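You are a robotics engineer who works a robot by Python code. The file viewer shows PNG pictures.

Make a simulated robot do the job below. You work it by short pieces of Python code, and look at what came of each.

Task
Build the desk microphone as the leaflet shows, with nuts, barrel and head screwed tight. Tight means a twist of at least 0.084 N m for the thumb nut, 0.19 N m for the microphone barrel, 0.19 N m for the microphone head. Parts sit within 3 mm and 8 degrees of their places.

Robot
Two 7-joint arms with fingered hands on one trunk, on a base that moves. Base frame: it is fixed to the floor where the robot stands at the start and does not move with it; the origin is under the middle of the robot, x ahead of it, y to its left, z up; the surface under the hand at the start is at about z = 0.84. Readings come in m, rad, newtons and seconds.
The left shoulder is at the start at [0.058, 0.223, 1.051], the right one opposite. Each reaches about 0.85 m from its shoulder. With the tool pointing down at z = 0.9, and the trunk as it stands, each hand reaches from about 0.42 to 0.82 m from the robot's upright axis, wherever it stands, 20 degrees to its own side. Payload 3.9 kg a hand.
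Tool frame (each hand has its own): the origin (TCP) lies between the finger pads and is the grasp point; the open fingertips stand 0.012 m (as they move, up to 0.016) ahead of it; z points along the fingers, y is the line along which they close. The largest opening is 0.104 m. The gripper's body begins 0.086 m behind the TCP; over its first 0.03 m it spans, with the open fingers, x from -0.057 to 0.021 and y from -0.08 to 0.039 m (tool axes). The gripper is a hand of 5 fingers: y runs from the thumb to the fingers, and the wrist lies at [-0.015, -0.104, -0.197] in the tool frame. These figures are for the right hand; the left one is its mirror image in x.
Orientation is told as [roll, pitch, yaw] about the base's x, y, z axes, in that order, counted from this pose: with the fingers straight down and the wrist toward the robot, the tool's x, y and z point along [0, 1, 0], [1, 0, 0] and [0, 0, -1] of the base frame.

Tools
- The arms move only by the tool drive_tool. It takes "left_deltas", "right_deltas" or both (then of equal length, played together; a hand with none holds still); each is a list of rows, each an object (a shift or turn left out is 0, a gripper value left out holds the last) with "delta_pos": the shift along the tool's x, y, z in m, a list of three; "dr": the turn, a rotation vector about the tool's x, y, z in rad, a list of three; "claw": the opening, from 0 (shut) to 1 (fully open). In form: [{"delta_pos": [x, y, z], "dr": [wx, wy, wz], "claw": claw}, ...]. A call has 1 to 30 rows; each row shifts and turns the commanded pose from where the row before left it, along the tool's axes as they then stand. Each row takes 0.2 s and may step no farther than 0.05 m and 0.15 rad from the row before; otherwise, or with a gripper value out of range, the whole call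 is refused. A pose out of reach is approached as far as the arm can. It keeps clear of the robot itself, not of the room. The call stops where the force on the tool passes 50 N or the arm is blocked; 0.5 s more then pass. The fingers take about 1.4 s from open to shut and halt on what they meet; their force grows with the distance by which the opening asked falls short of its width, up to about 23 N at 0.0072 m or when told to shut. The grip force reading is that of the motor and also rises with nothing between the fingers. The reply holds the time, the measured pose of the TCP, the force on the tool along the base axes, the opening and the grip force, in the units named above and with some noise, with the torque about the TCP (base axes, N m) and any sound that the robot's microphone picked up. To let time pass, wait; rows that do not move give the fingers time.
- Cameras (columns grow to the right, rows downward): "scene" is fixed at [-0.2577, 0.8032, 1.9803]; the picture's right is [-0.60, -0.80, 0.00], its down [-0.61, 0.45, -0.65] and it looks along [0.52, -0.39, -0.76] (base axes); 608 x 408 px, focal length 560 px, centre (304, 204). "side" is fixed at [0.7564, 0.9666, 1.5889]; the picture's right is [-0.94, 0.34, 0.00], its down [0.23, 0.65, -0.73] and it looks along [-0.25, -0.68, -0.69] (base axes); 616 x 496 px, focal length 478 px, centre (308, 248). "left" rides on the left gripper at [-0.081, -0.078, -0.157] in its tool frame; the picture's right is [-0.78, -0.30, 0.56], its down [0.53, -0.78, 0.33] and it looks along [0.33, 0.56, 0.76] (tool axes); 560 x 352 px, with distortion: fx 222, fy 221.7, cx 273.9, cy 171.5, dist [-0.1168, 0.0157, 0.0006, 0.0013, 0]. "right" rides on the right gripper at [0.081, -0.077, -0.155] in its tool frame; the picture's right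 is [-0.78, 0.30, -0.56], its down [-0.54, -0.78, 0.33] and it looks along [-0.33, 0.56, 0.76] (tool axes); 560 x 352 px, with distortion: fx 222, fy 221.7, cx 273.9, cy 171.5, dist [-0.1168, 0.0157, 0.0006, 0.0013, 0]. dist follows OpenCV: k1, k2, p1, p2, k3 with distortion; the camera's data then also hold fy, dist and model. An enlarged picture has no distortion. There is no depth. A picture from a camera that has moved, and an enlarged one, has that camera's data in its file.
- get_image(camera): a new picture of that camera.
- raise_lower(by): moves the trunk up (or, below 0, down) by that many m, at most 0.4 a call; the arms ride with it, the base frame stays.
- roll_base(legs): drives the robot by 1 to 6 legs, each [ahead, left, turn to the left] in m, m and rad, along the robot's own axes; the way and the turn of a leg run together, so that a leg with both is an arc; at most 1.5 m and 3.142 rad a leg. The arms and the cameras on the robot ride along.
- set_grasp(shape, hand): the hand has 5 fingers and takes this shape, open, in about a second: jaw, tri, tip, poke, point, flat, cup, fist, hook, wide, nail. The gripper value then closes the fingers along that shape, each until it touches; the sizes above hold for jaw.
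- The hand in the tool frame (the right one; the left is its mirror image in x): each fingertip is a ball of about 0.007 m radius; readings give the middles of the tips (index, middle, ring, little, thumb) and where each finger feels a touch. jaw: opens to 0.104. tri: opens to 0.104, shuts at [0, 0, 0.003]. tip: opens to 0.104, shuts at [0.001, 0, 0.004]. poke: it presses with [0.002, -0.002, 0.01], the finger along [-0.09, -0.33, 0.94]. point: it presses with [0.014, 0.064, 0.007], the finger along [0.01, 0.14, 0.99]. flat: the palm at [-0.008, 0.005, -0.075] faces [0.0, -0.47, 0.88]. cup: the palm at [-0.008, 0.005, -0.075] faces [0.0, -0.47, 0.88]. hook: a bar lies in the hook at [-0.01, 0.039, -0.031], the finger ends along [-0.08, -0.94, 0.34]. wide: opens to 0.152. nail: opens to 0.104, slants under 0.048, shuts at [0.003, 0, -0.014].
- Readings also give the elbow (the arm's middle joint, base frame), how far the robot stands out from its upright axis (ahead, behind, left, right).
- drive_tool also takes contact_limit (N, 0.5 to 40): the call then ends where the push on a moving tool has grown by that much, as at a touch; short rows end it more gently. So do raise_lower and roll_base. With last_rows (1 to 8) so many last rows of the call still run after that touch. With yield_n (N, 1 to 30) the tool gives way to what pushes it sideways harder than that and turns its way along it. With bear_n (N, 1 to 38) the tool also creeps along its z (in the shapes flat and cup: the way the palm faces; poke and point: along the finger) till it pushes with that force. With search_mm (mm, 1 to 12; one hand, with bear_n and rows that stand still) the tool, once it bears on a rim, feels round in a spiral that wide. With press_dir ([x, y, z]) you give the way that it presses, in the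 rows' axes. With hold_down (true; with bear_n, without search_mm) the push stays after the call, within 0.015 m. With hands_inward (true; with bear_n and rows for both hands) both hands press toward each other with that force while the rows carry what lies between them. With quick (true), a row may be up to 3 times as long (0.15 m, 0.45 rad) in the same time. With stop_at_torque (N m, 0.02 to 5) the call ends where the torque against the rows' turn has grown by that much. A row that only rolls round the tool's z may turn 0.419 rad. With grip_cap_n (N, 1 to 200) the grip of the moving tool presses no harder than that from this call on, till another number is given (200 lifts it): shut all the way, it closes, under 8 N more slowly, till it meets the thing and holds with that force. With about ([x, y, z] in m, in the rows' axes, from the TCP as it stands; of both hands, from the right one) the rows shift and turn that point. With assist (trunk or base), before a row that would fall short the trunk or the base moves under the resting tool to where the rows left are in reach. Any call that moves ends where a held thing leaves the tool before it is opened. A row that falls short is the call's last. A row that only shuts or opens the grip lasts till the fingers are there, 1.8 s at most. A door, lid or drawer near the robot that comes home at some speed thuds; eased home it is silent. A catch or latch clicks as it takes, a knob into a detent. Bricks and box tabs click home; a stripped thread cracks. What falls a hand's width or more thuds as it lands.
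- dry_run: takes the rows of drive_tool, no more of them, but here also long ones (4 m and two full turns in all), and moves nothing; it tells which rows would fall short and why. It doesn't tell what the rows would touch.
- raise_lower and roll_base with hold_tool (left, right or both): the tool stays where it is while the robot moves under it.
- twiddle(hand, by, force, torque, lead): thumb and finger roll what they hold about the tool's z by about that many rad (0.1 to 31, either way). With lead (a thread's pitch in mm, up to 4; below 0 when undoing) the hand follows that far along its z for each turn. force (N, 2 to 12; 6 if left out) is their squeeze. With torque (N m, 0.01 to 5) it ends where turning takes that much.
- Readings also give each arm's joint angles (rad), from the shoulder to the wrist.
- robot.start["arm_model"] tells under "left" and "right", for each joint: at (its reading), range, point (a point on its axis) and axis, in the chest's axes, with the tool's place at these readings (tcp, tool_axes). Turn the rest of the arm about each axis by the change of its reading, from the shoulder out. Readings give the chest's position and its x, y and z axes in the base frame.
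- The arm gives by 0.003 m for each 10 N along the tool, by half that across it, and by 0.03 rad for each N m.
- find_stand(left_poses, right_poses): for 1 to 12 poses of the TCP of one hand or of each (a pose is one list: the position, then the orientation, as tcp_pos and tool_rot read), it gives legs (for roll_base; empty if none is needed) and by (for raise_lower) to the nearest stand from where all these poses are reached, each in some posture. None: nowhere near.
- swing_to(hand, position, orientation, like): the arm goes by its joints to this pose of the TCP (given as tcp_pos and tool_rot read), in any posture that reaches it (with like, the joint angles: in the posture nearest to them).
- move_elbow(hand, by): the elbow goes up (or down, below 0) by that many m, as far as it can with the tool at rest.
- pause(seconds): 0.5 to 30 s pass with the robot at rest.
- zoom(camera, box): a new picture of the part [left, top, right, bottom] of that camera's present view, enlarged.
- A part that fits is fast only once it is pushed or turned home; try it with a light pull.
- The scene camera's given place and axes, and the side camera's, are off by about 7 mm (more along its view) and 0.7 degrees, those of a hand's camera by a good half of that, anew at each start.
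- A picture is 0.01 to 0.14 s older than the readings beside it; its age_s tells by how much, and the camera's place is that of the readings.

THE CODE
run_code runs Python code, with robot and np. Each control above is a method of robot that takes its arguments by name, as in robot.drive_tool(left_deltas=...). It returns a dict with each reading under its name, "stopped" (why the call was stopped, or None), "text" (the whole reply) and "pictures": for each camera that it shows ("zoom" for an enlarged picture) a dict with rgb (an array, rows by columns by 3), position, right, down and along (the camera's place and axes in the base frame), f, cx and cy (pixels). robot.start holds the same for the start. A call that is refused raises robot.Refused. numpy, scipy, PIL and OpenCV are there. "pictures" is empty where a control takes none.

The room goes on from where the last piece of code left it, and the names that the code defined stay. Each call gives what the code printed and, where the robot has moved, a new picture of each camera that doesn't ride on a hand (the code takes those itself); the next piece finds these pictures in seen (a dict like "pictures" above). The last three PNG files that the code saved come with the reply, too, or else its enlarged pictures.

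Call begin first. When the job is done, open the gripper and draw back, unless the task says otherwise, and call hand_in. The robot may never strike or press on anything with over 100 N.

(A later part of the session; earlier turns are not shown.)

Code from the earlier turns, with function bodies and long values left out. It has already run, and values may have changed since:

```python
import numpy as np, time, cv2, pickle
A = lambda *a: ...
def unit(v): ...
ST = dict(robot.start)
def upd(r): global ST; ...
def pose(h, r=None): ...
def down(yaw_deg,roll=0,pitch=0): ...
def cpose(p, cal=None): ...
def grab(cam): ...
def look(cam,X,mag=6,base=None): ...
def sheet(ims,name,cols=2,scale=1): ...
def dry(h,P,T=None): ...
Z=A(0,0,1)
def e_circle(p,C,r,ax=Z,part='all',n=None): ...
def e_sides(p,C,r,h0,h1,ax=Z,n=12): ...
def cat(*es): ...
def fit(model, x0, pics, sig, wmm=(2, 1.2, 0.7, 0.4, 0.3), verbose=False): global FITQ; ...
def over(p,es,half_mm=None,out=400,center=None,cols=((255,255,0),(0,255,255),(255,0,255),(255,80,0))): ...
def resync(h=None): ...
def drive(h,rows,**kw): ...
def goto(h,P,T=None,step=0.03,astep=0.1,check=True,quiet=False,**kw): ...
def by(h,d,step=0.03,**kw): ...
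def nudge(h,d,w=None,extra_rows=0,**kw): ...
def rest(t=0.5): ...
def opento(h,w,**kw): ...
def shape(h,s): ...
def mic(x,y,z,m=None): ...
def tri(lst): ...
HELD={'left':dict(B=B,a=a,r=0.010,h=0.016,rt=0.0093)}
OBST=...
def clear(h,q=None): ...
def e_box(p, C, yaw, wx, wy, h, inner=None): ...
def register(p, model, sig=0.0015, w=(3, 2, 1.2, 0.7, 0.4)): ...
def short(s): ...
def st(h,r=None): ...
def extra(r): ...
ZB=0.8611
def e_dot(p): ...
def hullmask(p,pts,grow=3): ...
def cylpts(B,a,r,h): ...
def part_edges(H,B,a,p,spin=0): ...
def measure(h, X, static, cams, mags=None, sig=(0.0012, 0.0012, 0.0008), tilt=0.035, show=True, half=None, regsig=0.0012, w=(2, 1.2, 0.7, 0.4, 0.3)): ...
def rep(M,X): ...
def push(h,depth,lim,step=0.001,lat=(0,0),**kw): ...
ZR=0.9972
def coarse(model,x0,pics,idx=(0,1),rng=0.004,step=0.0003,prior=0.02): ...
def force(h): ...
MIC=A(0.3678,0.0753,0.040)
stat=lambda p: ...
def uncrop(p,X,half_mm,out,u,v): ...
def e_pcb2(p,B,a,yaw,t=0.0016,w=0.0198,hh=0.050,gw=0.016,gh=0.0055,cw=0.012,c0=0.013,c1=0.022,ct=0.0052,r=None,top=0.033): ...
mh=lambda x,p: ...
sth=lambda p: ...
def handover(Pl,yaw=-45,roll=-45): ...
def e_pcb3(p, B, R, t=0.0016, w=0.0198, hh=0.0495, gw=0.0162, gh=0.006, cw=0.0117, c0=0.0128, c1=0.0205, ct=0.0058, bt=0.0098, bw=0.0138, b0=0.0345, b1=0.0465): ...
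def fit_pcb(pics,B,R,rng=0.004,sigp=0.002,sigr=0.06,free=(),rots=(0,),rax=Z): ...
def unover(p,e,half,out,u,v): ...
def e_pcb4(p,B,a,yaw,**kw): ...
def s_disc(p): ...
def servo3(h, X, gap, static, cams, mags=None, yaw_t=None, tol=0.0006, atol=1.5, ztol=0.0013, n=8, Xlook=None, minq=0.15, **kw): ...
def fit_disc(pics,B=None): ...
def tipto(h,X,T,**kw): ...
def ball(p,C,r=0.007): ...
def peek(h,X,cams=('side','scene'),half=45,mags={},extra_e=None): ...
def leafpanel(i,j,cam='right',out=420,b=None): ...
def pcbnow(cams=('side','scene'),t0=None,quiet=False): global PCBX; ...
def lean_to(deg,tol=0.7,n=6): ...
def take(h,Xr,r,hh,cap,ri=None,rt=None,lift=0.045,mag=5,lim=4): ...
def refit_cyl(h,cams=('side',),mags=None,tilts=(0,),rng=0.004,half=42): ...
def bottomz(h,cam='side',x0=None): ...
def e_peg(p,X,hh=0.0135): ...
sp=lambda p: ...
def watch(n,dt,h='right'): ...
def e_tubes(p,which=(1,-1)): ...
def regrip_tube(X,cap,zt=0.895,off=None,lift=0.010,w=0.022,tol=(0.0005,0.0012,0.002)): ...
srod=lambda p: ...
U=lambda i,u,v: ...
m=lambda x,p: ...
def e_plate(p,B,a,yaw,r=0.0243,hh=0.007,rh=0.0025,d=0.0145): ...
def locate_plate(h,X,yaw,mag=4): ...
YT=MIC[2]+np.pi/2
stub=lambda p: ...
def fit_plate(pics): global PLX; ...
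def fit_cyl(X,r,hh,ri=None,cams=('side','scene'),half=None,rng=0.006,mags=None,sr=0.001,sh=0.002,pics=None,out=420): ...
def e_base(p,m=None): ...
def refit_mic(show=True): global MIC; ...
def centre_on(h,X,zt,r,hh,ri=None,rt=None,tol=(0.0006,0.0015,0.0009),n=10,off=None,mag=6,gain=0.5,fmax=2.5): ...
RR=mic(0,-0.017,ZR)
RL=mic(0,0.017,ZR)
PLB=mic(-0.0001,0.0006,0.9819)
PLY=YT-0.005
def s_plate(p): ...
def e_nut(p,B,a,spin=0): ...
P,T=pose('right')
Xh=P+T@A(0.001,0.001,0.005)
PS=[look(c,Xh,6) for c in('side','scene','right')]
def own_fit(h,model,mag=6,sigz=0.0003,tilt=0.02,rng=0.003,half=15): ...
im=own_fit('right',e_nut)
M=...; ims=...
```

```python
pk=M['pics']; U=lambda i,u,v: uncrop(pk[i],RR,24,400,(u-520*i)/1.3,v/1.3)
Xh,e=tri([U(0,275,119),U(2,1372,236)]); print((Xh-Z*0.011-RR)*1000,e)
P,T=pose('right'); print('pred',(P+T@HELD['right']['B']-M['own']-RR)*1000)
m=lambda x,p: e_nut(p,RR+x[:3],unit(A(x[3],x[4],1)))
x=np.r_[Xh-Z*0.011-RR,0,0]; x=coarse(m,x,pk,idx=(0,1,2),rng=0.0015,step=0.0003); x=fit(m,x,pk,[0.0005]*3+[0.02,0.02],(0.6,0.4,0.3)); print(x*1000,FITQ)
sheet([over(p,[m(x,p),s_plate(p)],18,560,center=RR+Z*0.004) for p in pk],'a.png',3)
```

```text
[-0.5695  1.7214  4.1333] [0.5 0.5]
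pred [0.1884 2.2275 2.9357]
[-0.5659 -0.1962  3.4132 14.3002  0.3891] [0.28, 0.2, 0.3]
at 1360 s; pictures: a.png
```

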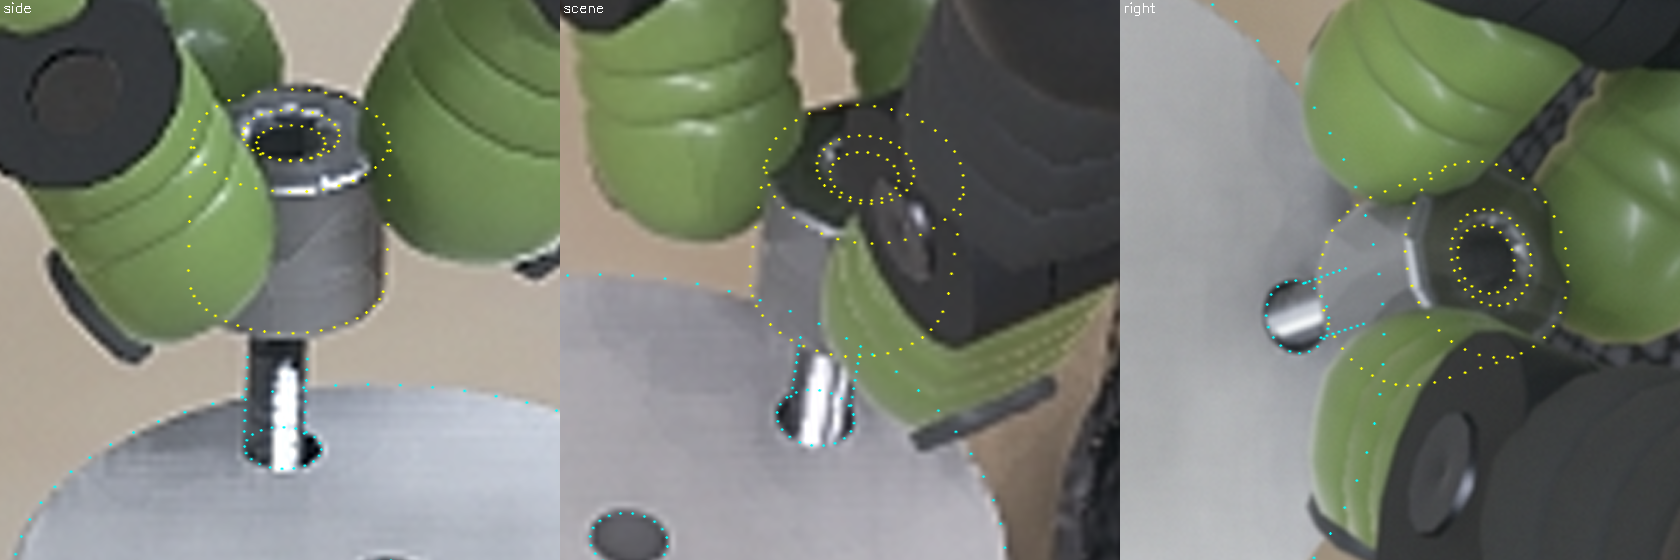

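```python
def measure(h,X,static,cams,mags=None,sig=(0.0012,0.0012,0.0008),tilt=0.035,show=True,half=None,regsig=0.0012,w=(2,1.2,0.7,0.4,0.3),rng=0):
    H=HELD[h]; pics=[]; mags=mags or {}
    P,T=pose(h); B0=P+T@H['B']; a0=T@H['a']; own=None
    for c in cams:
        p=look(c,X,mags.get(c,6))
        if p is None: continue
        p['excl']=hullmask(p,cylpts(B0,a0,H['r']+0.0008,H['h']))
        s=static[c] if isinstance(static,dict) else static
        q=register(p,s,regsig if not isinstance(regsig,dict) else regsig[c]); q['excl']=None; q['static']=s; pics.append(q)
        if c==h: own=q['reg']
    if own is not None: B0=B0-own
    def un(x):
        a=unit(a0+A(x[3],x[4],0)); return B0+a0*H['h']/2+x[:3]-a*H['h']/2,a
    m=lambda x,p: part_edges(H,*un(x),p,x[5])
    x=np.zeros(6)
    if rng: x=coarse(m,x,pics,idx=(0,1,2),rng=rng,step=rng/9,prior=0.01); w=(0.7,0.5,0.4,0.3)
    x=fit(m,x,pics,[*sig,tilt,tilt,0.03],w); B,a=un(x)
    info=dict(B=B,a=a,spin=x[5],own=own,pics=pics,q=list(FITQ),regq=[p['regq'] for p in pics],reg=[(p['reg']*1000).round(1).tolist() for p in pics],x=x)
    if show: info['ims']=[over(p,[m(x,p),p['static'](p)],half or 30,400,center=X) for p in pics]
    return info
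KN=dict(half=20,tilt=0.02,rng=0.003)
M=servo3('right',RR,0.0028,s_plate,('side','scene','right'),{'right':5},tol=0.0006,minq=0.18,n=8,**KN)
ims=M['ims']
if M['ok']:
    z0=pose('right')[0][2]; zb0=M['B'][2]
    s=push('right',0.008,1.2,step=0.0008); print('bottom z',zb0-(z0-pose('right')[0][2]))
    M=measure('right',RR,s_plate,('side','scene','right'),{'right':5},**KN); rep(M,RR); ims+=M['ims']
sheet(ims,'a.png',3,1.3)
```

```text
servo True [[-0.4, -0.4, 0.2], [-0.5, -0.4, 0.3], [-0.3, 0.8, -0.4], [0.0, 0.7, 0.8], [-0.0, -0.1, 0.0]]
 off mm [-0.01 -0.08  2.82] tilt [ 1.2 -0.8] q [0.41, 0.2, 0.31] regq [0.72, 0.68, 0.49] reg [[0.4, 0.4, 0.4], [-0.4, 0.7, 0.6], [-0.8, 1.3, 1.1]]
r p=[0.3692 0.0583 1.0049] rpy=[ -0.3   0.1 -22.1] F=[-0.7  0.9 -0. ] T=[0.04, 0.05, -0.02] w=0.0033 g=3.3 | stopped in row 9 (right hand): touch 
bottom z 0.9929154250082253
 off mm [-0.04  0.43 -3.73] tilt [ 0.5 -1. ] q [0.33, 0.2, 0.26] regq [0.59, 0.58, 0.49] reg [[0.5, 0.5, 0.5], [-0.5, 0.7, 0.7], [-0.3, 0.5, 1.8]]
at 1367 s; pictures: scene, side, a.png
```

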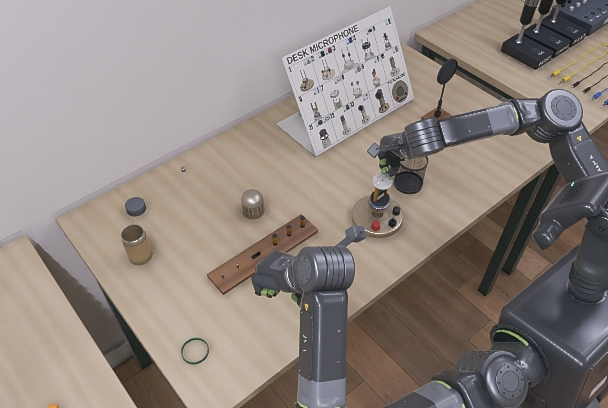

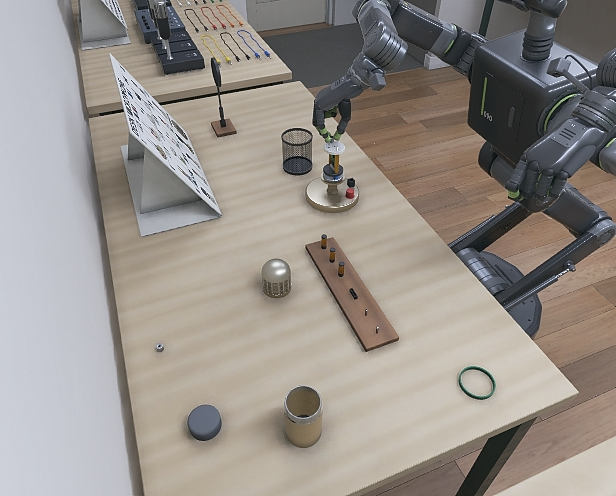

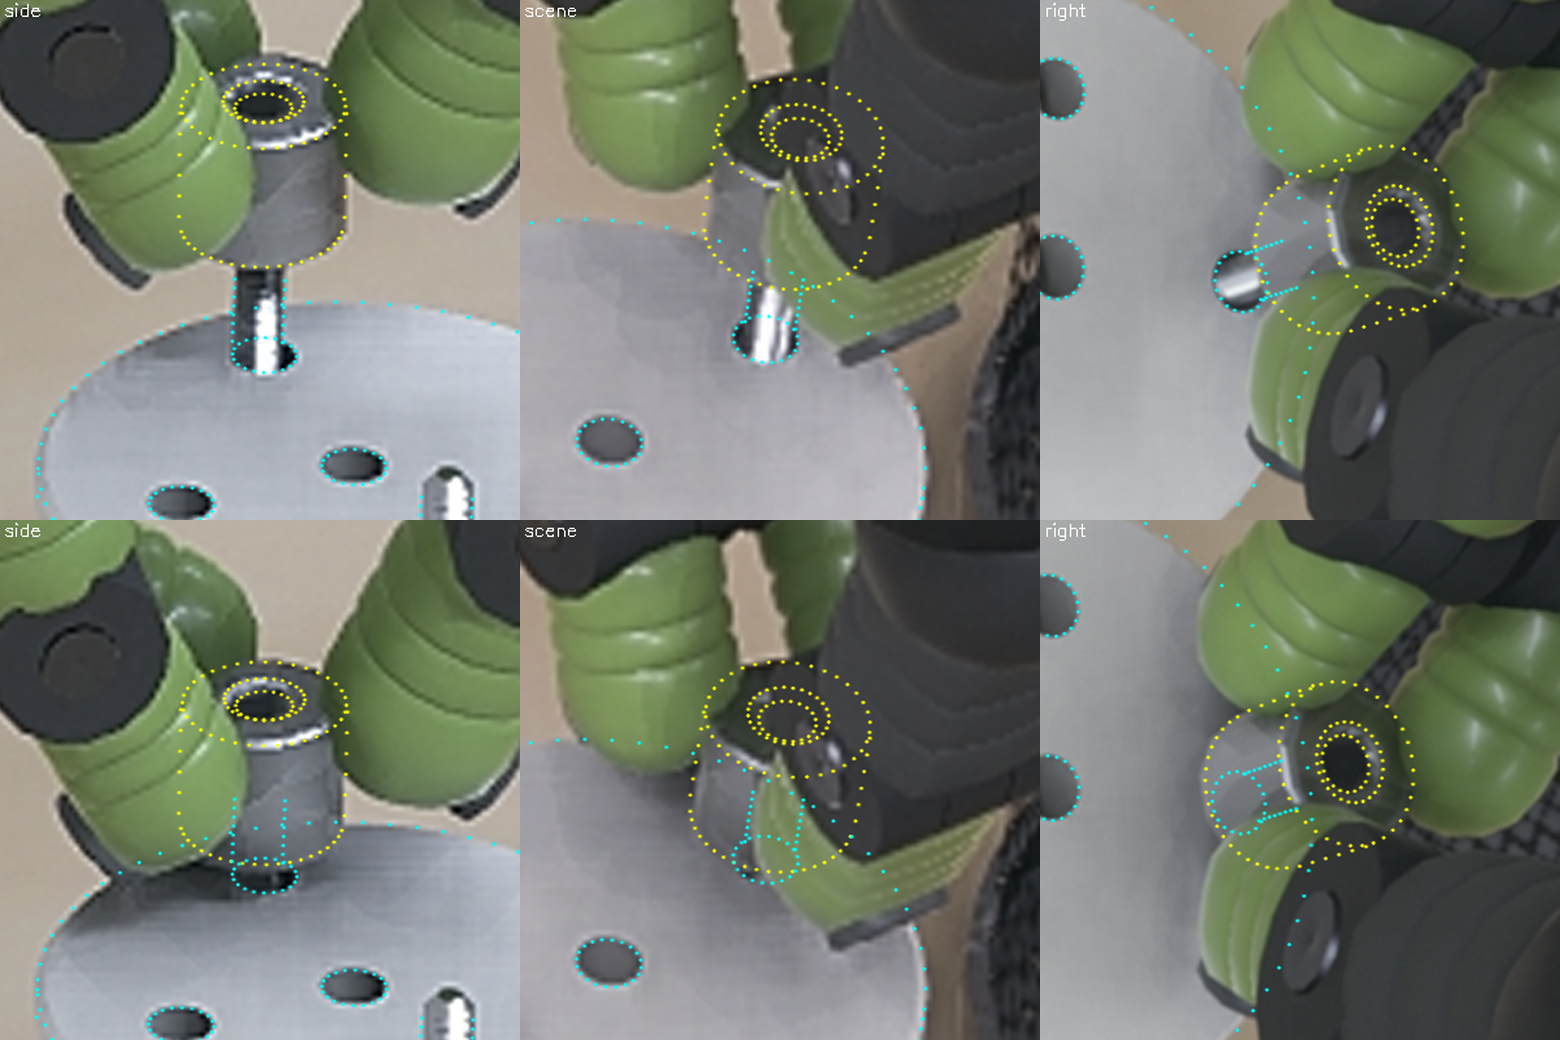

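```python
z0=pose('right')[0][2]; zb0=M['B'][2]
s=push('right',0.004,2.0,step=0.0006,lat=(-0.0002,0.0003)); print('bottom z',zb0-(z0-pose('right')[0][2]),ST.get('right_touch'))
M=measure('right',RR,s_plate,('side','scene','right'),{'right':5},**KN); rep(M,RR); sheet(M['ims'],'a.png',3,1.3)
```

```text
r p=[0.3681 0.0571 1.0026] rpy=[ -0.2   0.1 -22.1] F=[0.8 2.4 1.2] T=[0.0, 0.01, 0.0] w=0.004 g=4.0 | stopped in row 7 (right hand): touch 
bottom z 0.9911729480705723 [[0.0073, 0.0027, 0.0039], [-0.0047, 0.0026, 0.0038], None, None, [0.0002, -0.0062, 0.0031]]
 off mm [-0.25  0.95 -5.17] tilt [ 0.1 -0.3] q [0.35, 0.27, 0.3] regq [0.57, 0.59, 0.47] reg [[0.5, 0.5, 0.5], [-0.5, 0.7, 0.7], [-0.4, 0.9, 1.3]]
at 1370 s; pictures: scene, side, a.png
```

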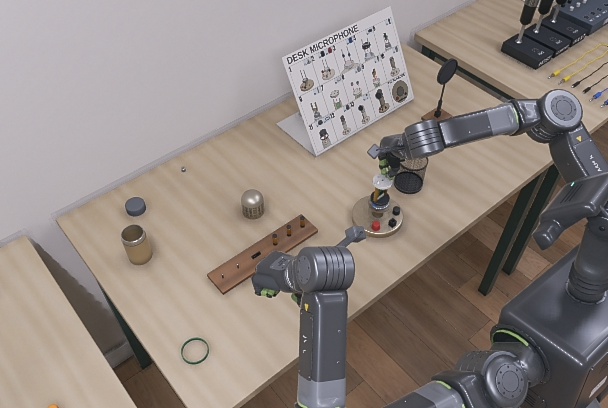

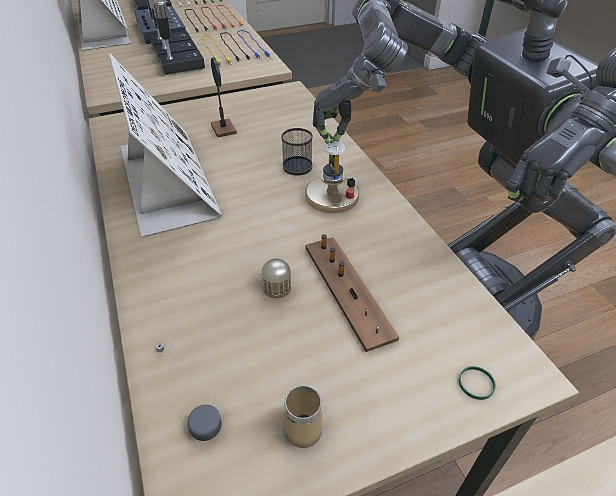

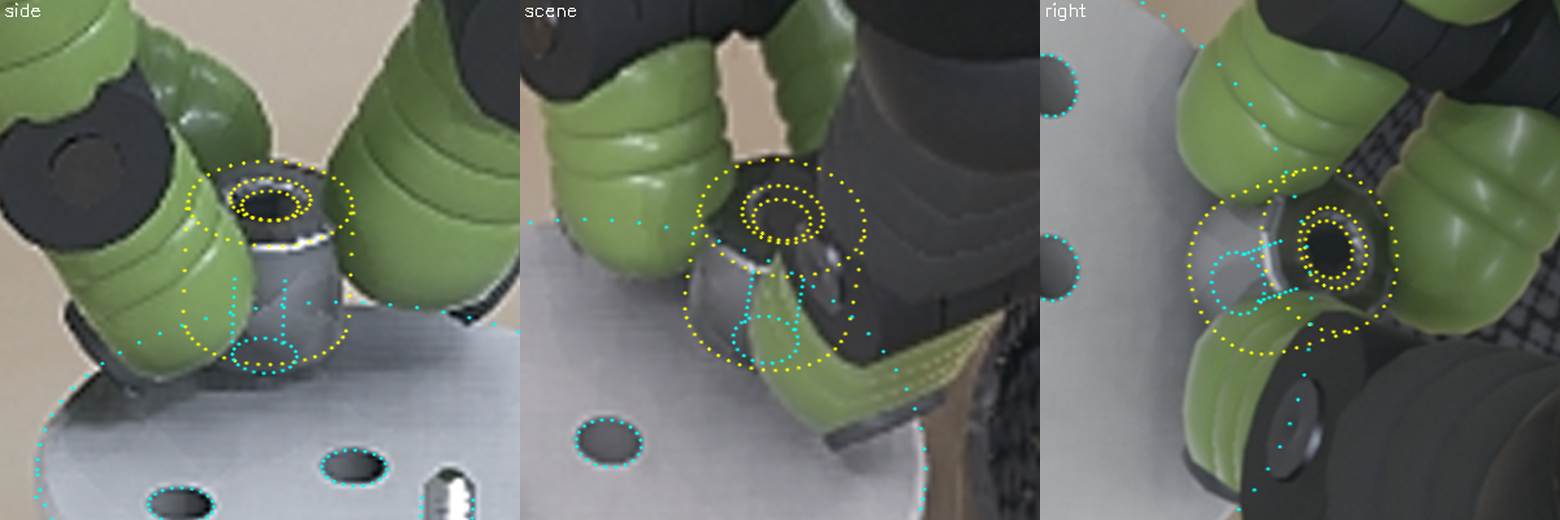

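```python
nudge('right',A(0.0002,0.0006,0)); rest(); print(st('right'))
r=drive('right',[{'claw':0.009/0.104},{},{'claw':0.014/0.104},{},{'claw':0.02/0.104},{}]); print(short(r['stopped']),extra(r)); opento('right',0.02)
by('right',A(0,0,0.04),0.006,quiet=True,contact_limit=3)
shape('right','tip'); opento('right',0.021); rest()
def nut_z(s,cams=('side','scene'),half=20):
    X=mic(0,0.017*s,0.9889); pk=[look(c,X+Z*0.006,6) for c in cams]; pk=[register(p,s_plate,0.0006) for p in pk if p]
    m=lambda x,p: e_nut(p,X+x[:3],unit(A(x[3],x[4],1)))
    x=coarse(m,A(0,0,0.002,0,0),pk,idx=(2,),rng=0.005,step=0.0002); x=fit(m,x,pk,[0.0004,0.0004,0.0008,0.02,0.02],(0.7,0.5,0.3))
    print(' nut',s,'gap mm',(x[:3]*1000).round(2),'tilt',np.degrees(x[3:]).round(1),FITQ); global NUTX; NUTX=X+x[:3]
    return [over(p,[m(x,p),s_plate(p)],half,480,center=X+Z*0.005) for p in pk]
sheet(nut_z(-1),'a.png',3)
```

```text
r p=[0.3685 0.0567 1.0032] rpy=[ -0.2   0.1 -22. ] F=[-0.6  1.4  1.1] T=[0.0, -0.02, 0.01] w=0.0027 g=3.0
None 
 nut -1 gap mm [0.24 0.05 2.5 ] tilt [-0.2 -0.4] [0.68, 0.68]
at 1380 s; pictures: scene, side, a.png
```

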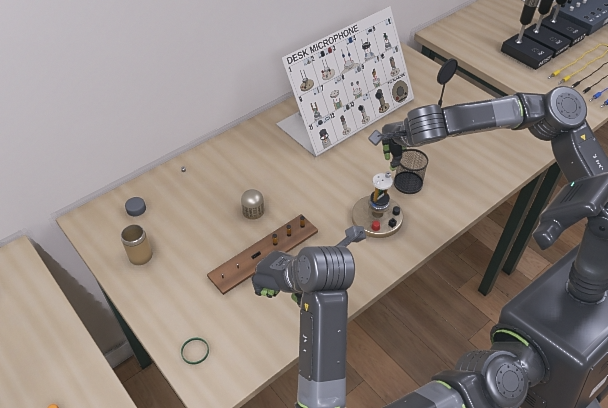

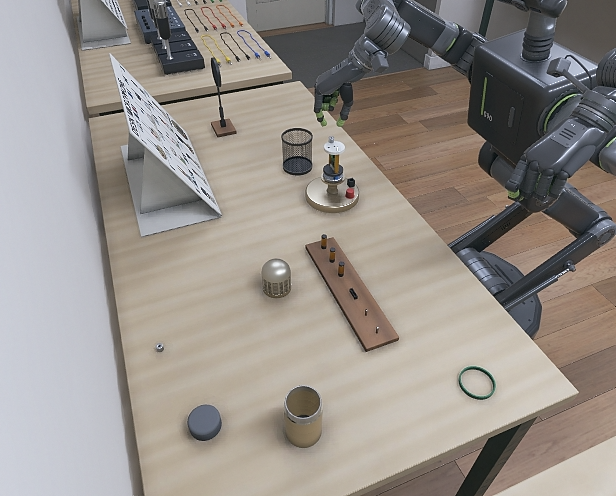

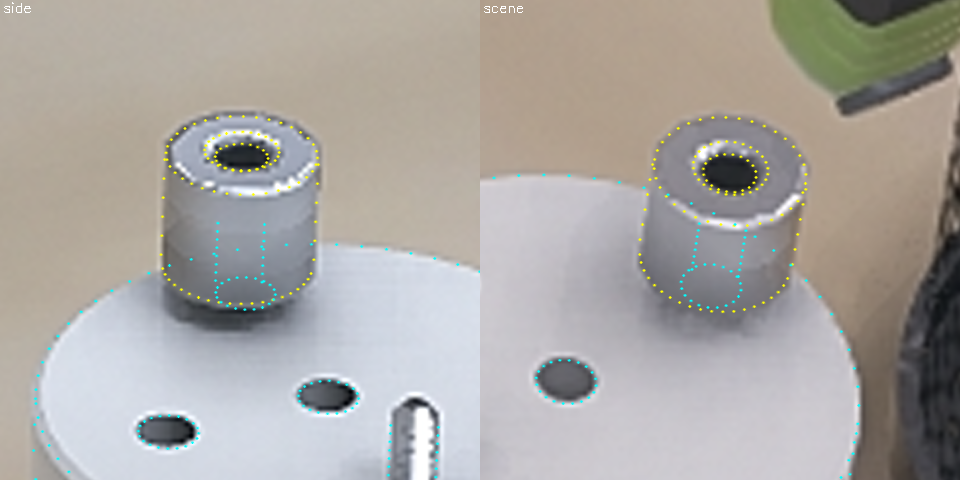

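```python
def tips_on(h,X,zt,T,n=8,tol=(0.0006,0.001,0.0007),static=None,reg=True):
    # bring the middle between thumb and index tips over X (mic frame), using the own camera registered on the plate
    off=A(0.0004 if h=='right' else -0.0004,-0.0003,0.0037); log=[]
    for k in range(n):
        rest()
        if np.linalg.norm(force(h))>2.5: print(st(h),ST.get(h+'_touch')); raise RuntimeError('force')
        p=look(h,X,5); p=register(p,static or s_plate,(0.0015,0.0015,0.0004)); P,Tm=pose(h)
        e=A(X[0],X[1],zt)+p['reg']*A(1,1,0)-(P+Tm@off); et=Tm.T@e; log.append((et*1000).round(1).tolist())
        if (np.abs(et)<tol).all() or k==n-1: break
        nudge(h,e*0.55)
    print(' tips err',log,p['regq'],(p['reg']*1000).round(1))
T=down(2)
goto('right',A(RR[0],RR[1],1.012),T,step=0.008,quiet=True)
goto('right',A(RR[0],RR[1],1.0035),T,step=0.002,quiet=True,contact_limit=2)
tips_on('right',mic(0,-0.017,0.995),0.9982,T)
sheet(peek('right',RR,('side','scene','right'),half=28,mags={'right':5}),'a.png',3)
print(st('right'))
```

```text
tips err [[-0.4, -0.7, 2.9], [0.2, 0.5, 0.3]] 0.49 [-0.1  0.8  0.9]
r p=[0.3687 0.0579 1.0022] rpy=[0.3 0.2 1.9] F=[-0.1 -0.3  0.4] T=[-0.02, -0.02, 0.0] w=0.0191 g=0.1
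at 1385 s; pictures: scene, side, a.png
```

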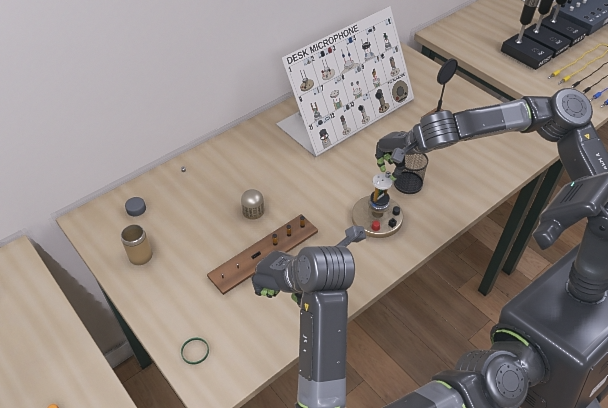

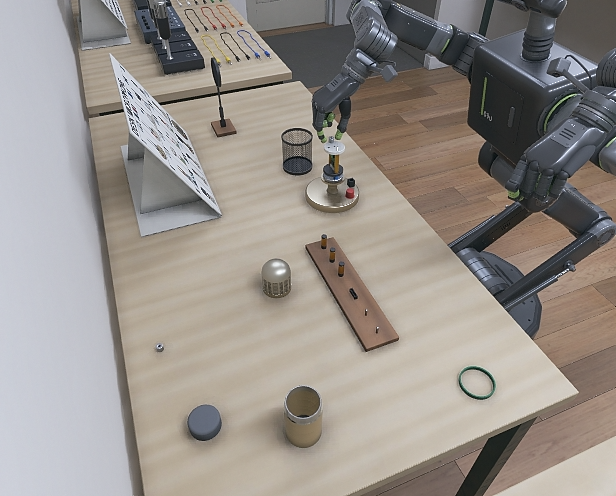

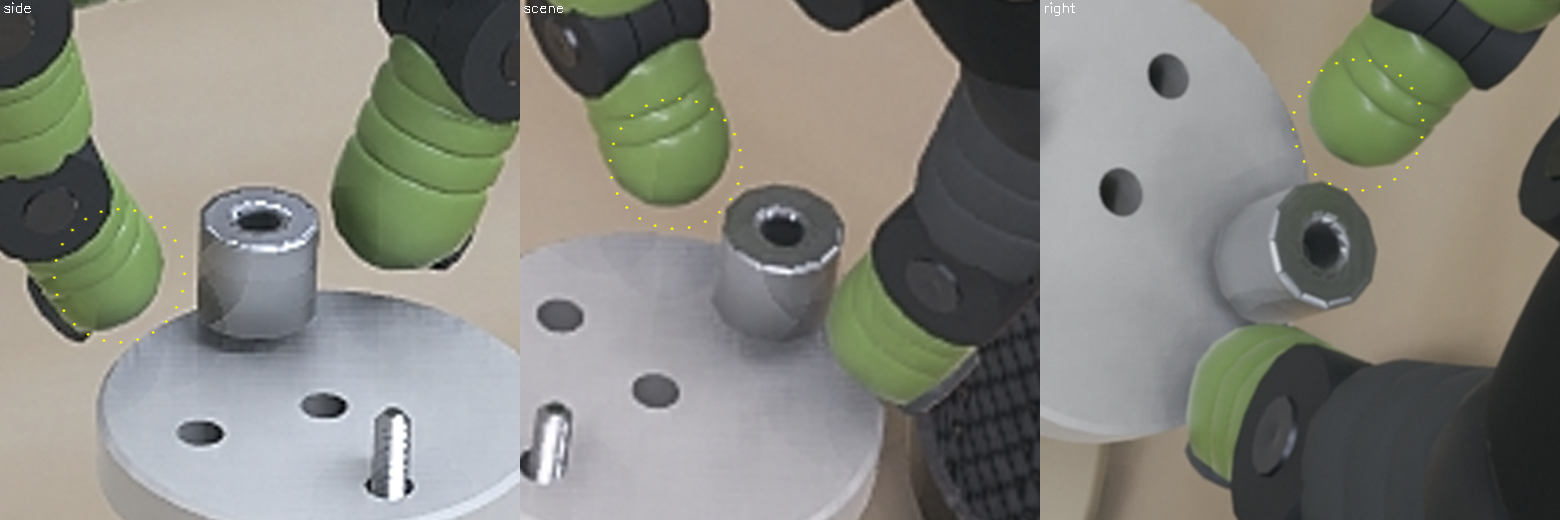

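```python
nudge('right',A(-0.0005,0,-0.0008)); rest()
def twid(h,by_,**kw):
    t0=ST['time']; r=upd(robot.twiddle(hand=h,by=by_,**kw)); print('dt',round(r['time']-t0,1),st(h)); print('  ',extra(r)); return r
r=twid('right',3.0,force=4,torque=0.04)
print(r['text'])
sheet(nut_z(-1)+peek('right',RR,('right',),half=28,mags={'right':5}),'a.png',3)
```

```text
dt 13.1 r p=[0.3684 0.0573 1.0016] rpy=[0.5 0.  1.9] F=[ 0.3 -0.3  0.3] T=[0.01, -0.01, 0.01] w=0.0171 g=0.1
   fingers rolled: 3.072 | strokes: 5
time: 1398.6
left_tcp_pos: [0.1948, 0.4983, 1.0982]
left_tool_rot: [0.002, -0.001, 0.18]
left_contact_force: [0.2, -0.5, -0.5]
left_mean force: [-0.04, -0.02, -0.09]
left_ft_torque: [-0.03, 0.0, 0.01]
left_grip_width: 0.0369
left_finger_force: 0.0
left_shape: nail
left_fingertips: [[-0.0007, 0.0259, -0.0126], [0.0084, -0.0042, -0.0472], [0.0254, -0.007, -0.0549], [0.036, -0.0083, -0.062], [-0.0004, -0.027, -0.015]]
left_joint angles: [2.321, 1.429, -1.304, 1.932, 1.541, -1.817, 0.623]
left_elbow: [-0.0928, 0.6185, 1.0866]
right_tcp_pos: [0.3684, 0.0573, 1.0016]
right_tool_rot: [0.008, 0.0, 0.033]
right_contact_force: [-0.5, -1.0, -0.4]
right_mean force: [0.27, -0.27, 0.27]
right_ft_torque: [0.01, -0.01, 0.01]
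right_grip_width: 0.0171
right_finger_force: 0.1
right_shape: tip
right_fingertips: [[0.0059, 0.0147, 0.0041], [-0.0085, -0.0028, -0.0477], [-0.0247, -0.0061, -0.0549], [-0.0368, -0.0073, -0.0613], [-0.0053, -0.0154, 0.0035]]
right_joint angles: [2.162, 0.356, -1.653, 1.597, -1.78, 1.398, -1.894]
right_elbow: [0.1492, -0.2454, 1.1797]
trunk travel left (down, up): [-0.173, 0.218]
robot x, y, heading: [-0.1967, 0.0719, 0.005]
stands out: [0.61, 0.424, 0.613, 0.38]
chest position: [-0.1789, 0.0752, 1.0559]
chest axes: [[0.9853, 0.0063, -0.1706], [-0.0067, 1.0, -0.0017], [0.1706, 0.0028, 0.9853]]
fingers rolled: 3.072
strokes: 5
 nut -1 gap mm [0.06 0.02 2.14] tilt [ 0.1 -0.3] [0.57, 0.69]
at 1399 s; pictures: scene, side, a.png
```

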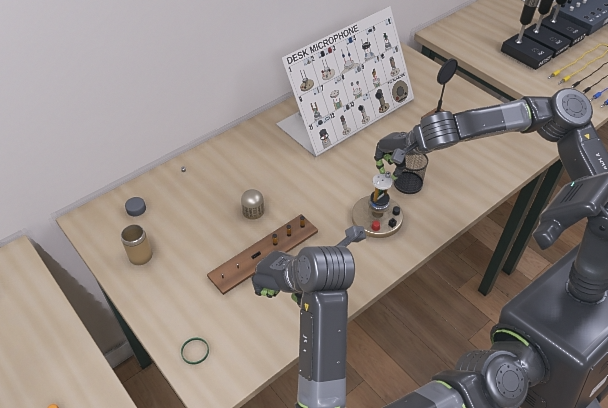

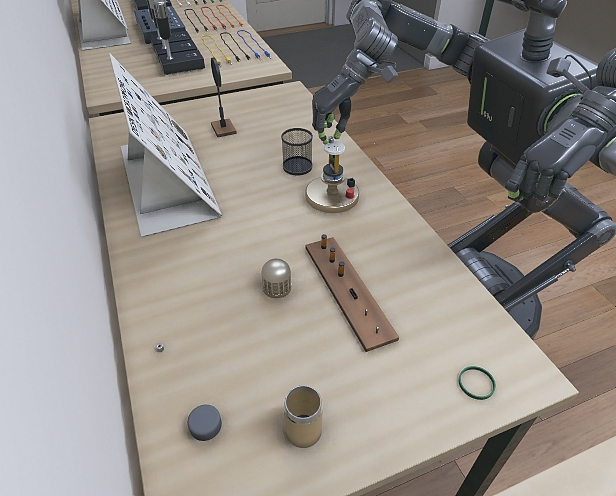

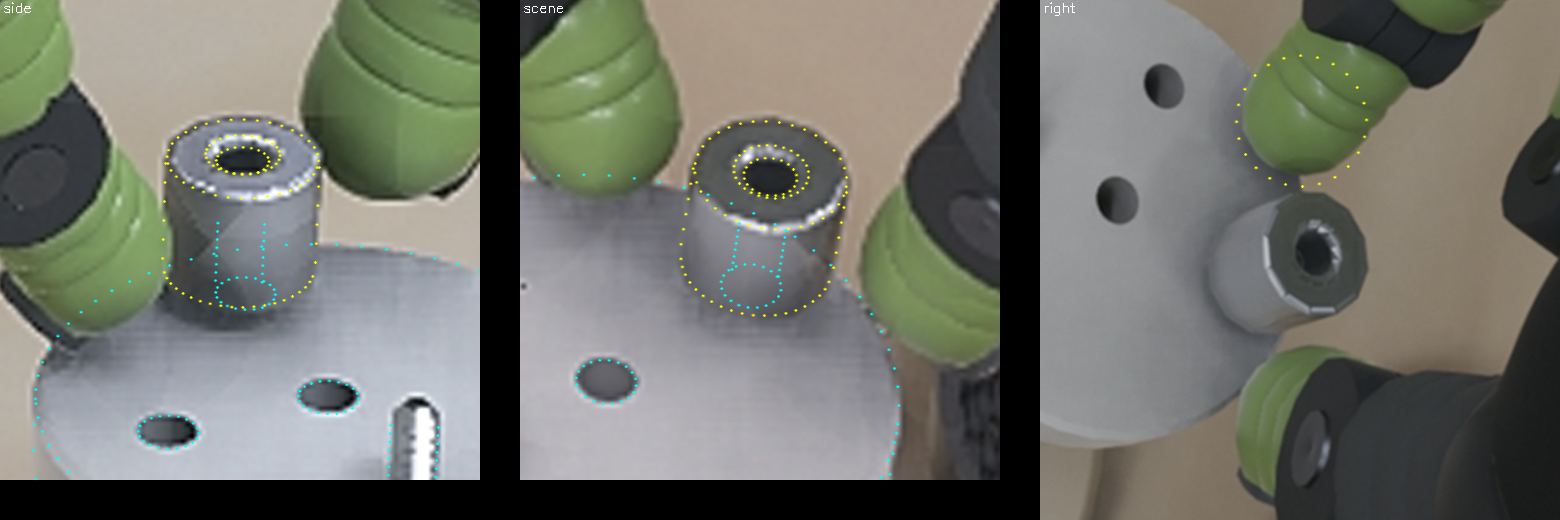

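```python
for k in range(4):
    r=twid('right',7.5,force=4,torque=0.04); ims=nut_z(-1)
    if r['stopped'] or r.get('fingers rolled',0)<6.0: break
print([k for k in r.keys() if not k.startswith(('left','right'))], r['stopped'])
sheet(ims+peek('right',RR,('right',),half=28,mags={'right':5}),'a.png',3)
```

```text
dt 22.8 r p=[0.3682 0.0573 1.0013] rpy=[0.5 0.  1.9] F=[-0.4 -0.3  0.2] T=[-0.01, 0.0, 0.0] w=0.0143 g=0.0
   fingers rolled: 7.487 | strokes: 10
 nut -1 gap mm [-0.04  0.02  1.41] tilt [0.1 0.6] [0.66, 0.73]
dt 52.4 r p=[0.3714 0.0603 1.0099] rpy=[ 0.1 -0.2 22.2] F=[-0.3  1.   0.3] T=[0.03, 0.0, 0.01] w=0.028 g=0.1 STOP=it turns too hard, or the strokes slip, at about 0.03 N m
   fingers rolled: 1.763 | strokes: 2
 nut -1 gap mm [1.08 0.47 1.06] tilt [0.  0.4] [0.68, 0.61]
['stopped', 'text', 'time', 'trunk travel left (down, up)', 'robot x, y, heading', 'stands out', 'chest position', 'chest axes', 'fingers rolled', 'strokes', 'pictures'] it turns too hard, or the strokes slip, at about 0.03 N m
at 1474 s; pictures: scene, side, a.png
```

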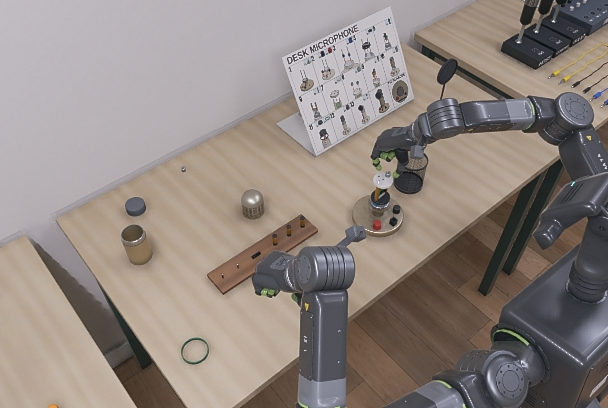

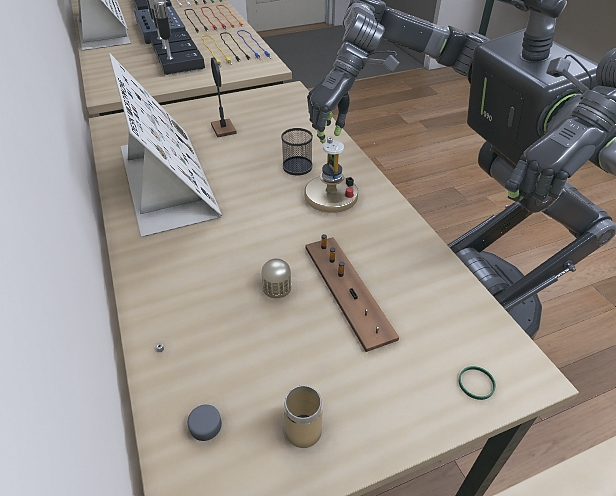

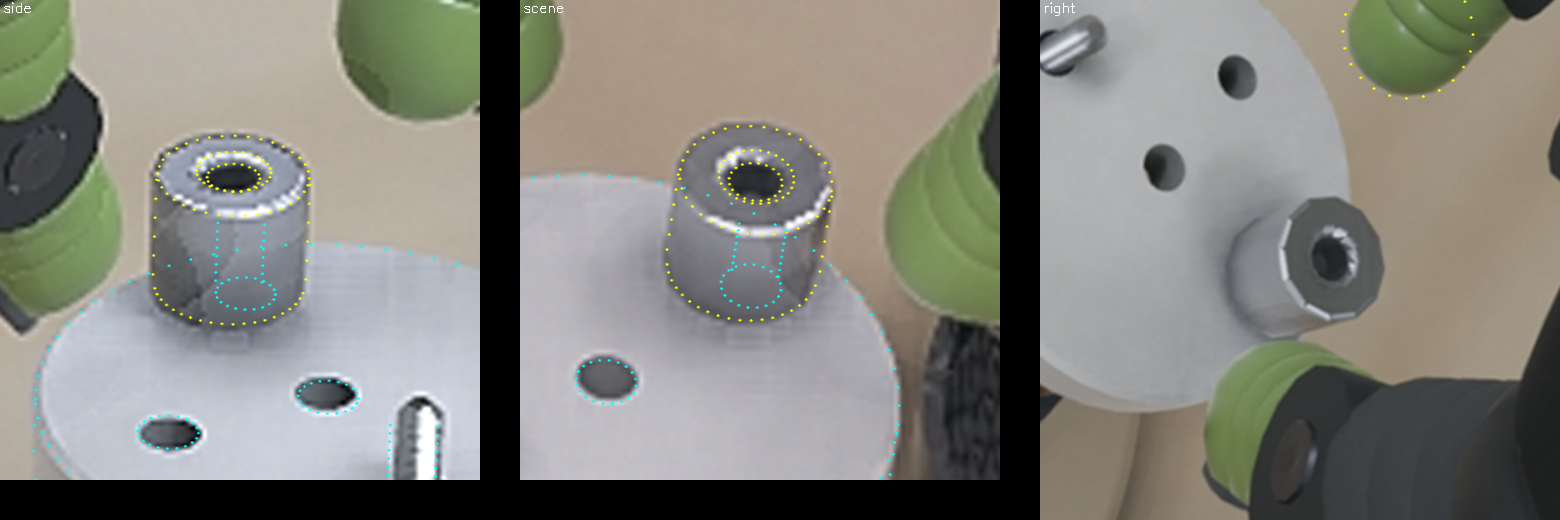

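```python
print(r['text'][-600:])
resync(); by('right',A(0,0,0.04),0.008,quiet=True,contact_limit=3); rest()
def refit_mic(rng=0.008,yaws=(0,)):
    global MIC
    X=mic(0,0,0.975); PS=[look('side',X,6),look('scene',X,6)]; X2=mic(-0.03,0,0.87); PS2=[look('side',X2,6),look('scene',X2,6)]
    for p in PS2: p['sock']=1
    def m(x,p):
        mm=MIC+x[:3]
        if 'sock' in p: return cat(e_box(p,mic(-0.052,0,ZB+0.0003,mm),mm[2],0.0146,0.0146,0.018),e_circle(p,mic(-0.0301,0.038,ZB+0.0002,mm),0.0119,part='near'))
        return cat(e_plate(p,mic(-0.0001,0.0006,0.9819,mm),unit(A(0,0.015,1)),mm[2]+np.pi/2),*[e_sides(p,mic(0,0.017*s,0,mm),0.005,0.932,0.96,Z,8) for s in(1,-1)])
    best=None
    for y in yaws:
        x=A(0,0,np.radians(y))
        if rng: x=coarse(m,x,PS+PS2,rng=rng,step=0.0004)
        x=fit(m,x,PS+PS2,[0.001,0.001,0.03],(1.5,1,0.6,0.4,0.3))
        if best is None or sum(FITQ)>sum(best[0]): best=(list(FITQ),x)
    q,x=best; ims=[over(p,m(x,p),45,450) for p in PS+PS2]
    MIC=MIC+x; print('MIC',MIC,'moved',(x[:2]*1000).round(1),np.degrees(x[2]).round(1),q); upd_mic(); return ims
def upd_mic():
    global RR,RL,YT,PLB,PLY
    RR=mic(0,-0.017,ZR); RL=mic(0,0.017,ZR); YT=MIC[2]+np.pi/2; PLB=mic(-0.0001,0.0006,0.9819); PLY=YT-0.005
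    OBST['mic'][0][:2]=MIC[:2]
ims=refit_mic(yaws=(-9,-6,-3,0,3,6,9))
sheet(ims+nut_z(-1),'a.png',3)
```

```text
0.0045], [-0.0073, -0.0037, -0.0469], [-0.0247, -0.0069, -0.0546], [-0.0361, -0.0083, -0.0603], [-0.001, -0.0232, 0.0034]]
right_joint angles: [2.084, 0.424, -1.545, 1.578, -1.724, 1.278, -2.306]
right_elbow: [0.1499, -0.2629, 1.1515]
trunk travel left (down, up): [-0.173, 0.218]
robot x, y, heading: [-0.1967, 0.0719, 0.005]
stands out: [0.62, 0.424, 0.613, 0.402]
chest position: [-0.1788, 0.0751, 1.0559]
chest axes: [[0.9853, 0.0063, -0.1707], [-0.0067, 1.0, -0.0016], [0.1706, 0.0027, 0.9853]]
fingers rolled: 1.763
strokes: 2
stopped: it turns too hard, or the strokes slip, at about 0.03 N m
MIC [0.3695 0.0719 0.091 ] moved [ 1.3 -2.8] 2.4 [0.56, 0.65, 0.97, 0.99]
 nut -1 gap mm [0.42 0.5  1.22] tilt [0.1 1.5] [0.77, 0.65]
at 1477 s; pictures: scene, side, a.png
```

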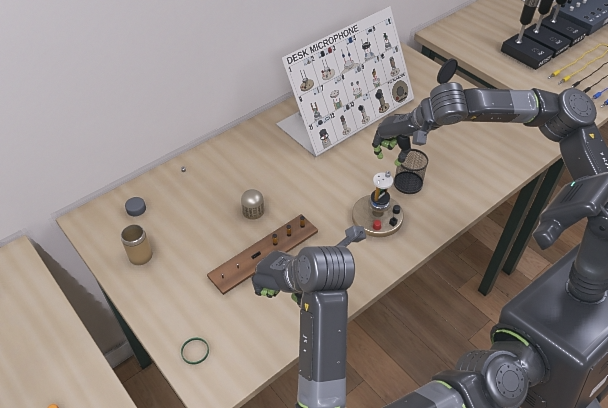

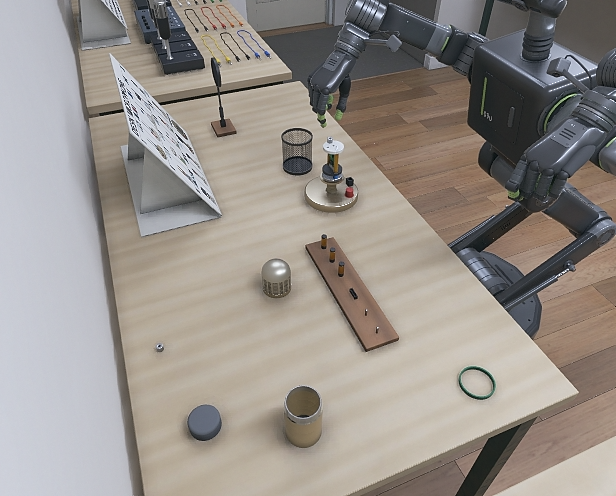

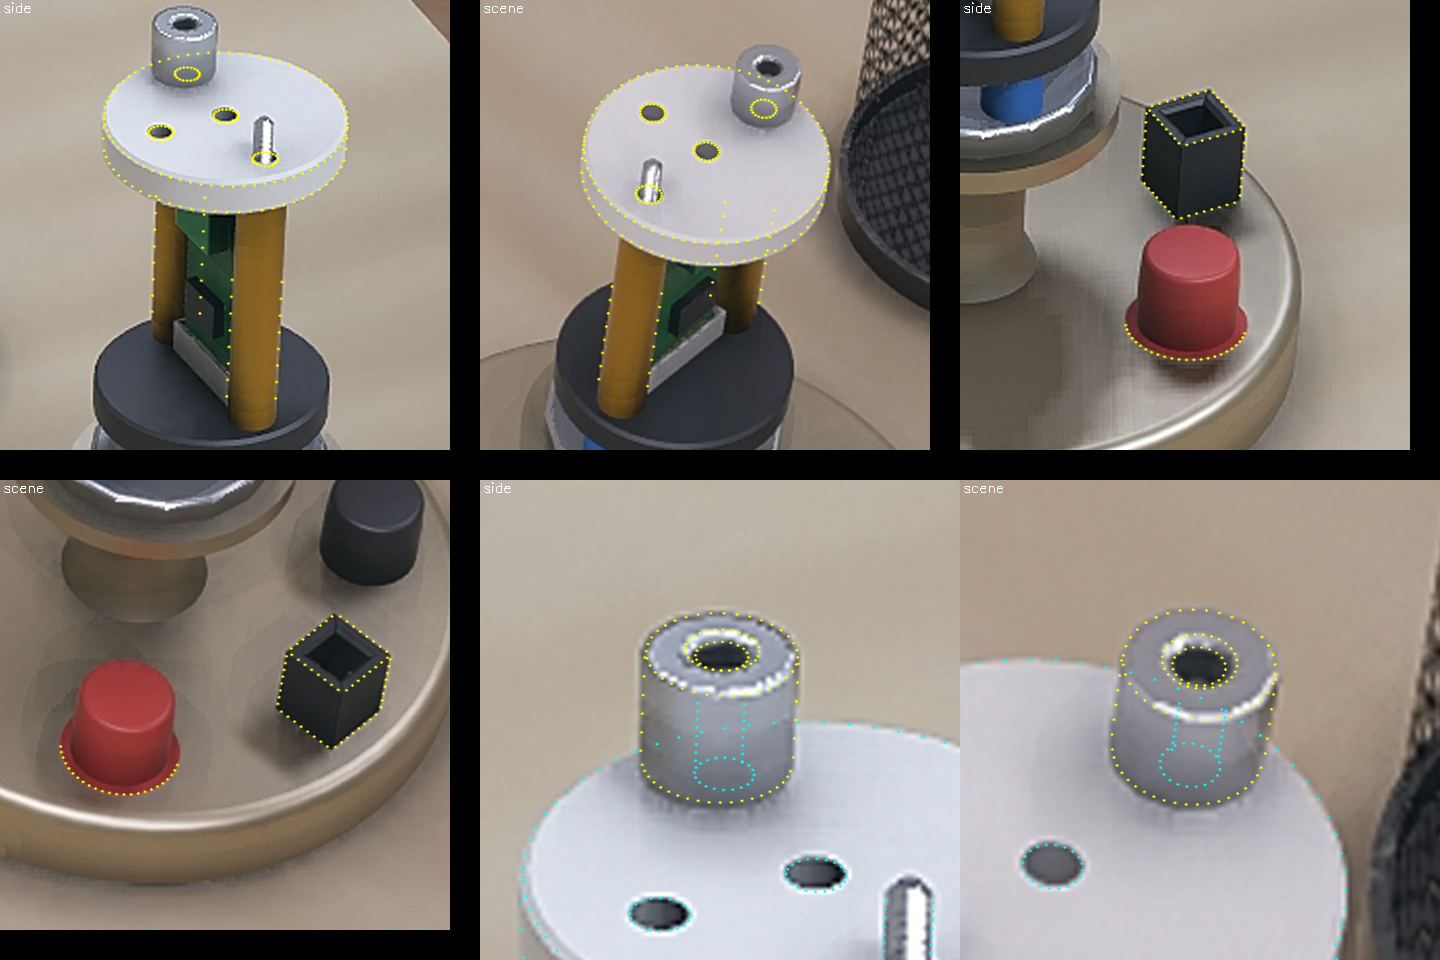

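```python
goto('right',A(0.34,-0.06,1.09),down(0),quiet=True)
Tl=down(0,0,-60); Pl=A(0.40,0.20,0.983)
print(dry('left',Pl+Z*0.05,Tl)['text'][:300])
goto('left',Pl+A(-0.04,0.08,0.08),down(0,0,-45),quiet=True); goto('left',Pl,Tl,step=0.015); rest(); print(clear('left'),ST['left_joint angles'])
b=grab('left'); print(cpose(b)[0])
p1=look('left',mic(0,0,0.985),6,b); p2=look('left',mic(0,0,0.95),3.5,b)
sheet([b,p1,p2],'a.png',2,1.6)
```

```text
every row is in reach
left fingertips at the last pose, as now bent (base frame): [[0.401, 0.198, 1.063], [0.357, 0.208, 1.054], [0.348, 0.225, 1.056], [0.342, 0.236, 1.058], [0.373, 0.199, 1.018]]
l p=[0.4016 0.201  0.9837] rpy=[  0.2 -59.8  -0.2] F=[-0.9 -0.1  0. ] T=[0.02, 0.03, 0.01] w=0.0369 g=0.0 
table 93mm [1.651, 0.764, -1.656, 2.166, -0.276, -1.412, 1.676]
[0.2179 0.1173 0.9943]
at 1485 s; pictures: scene, side, a.png
```

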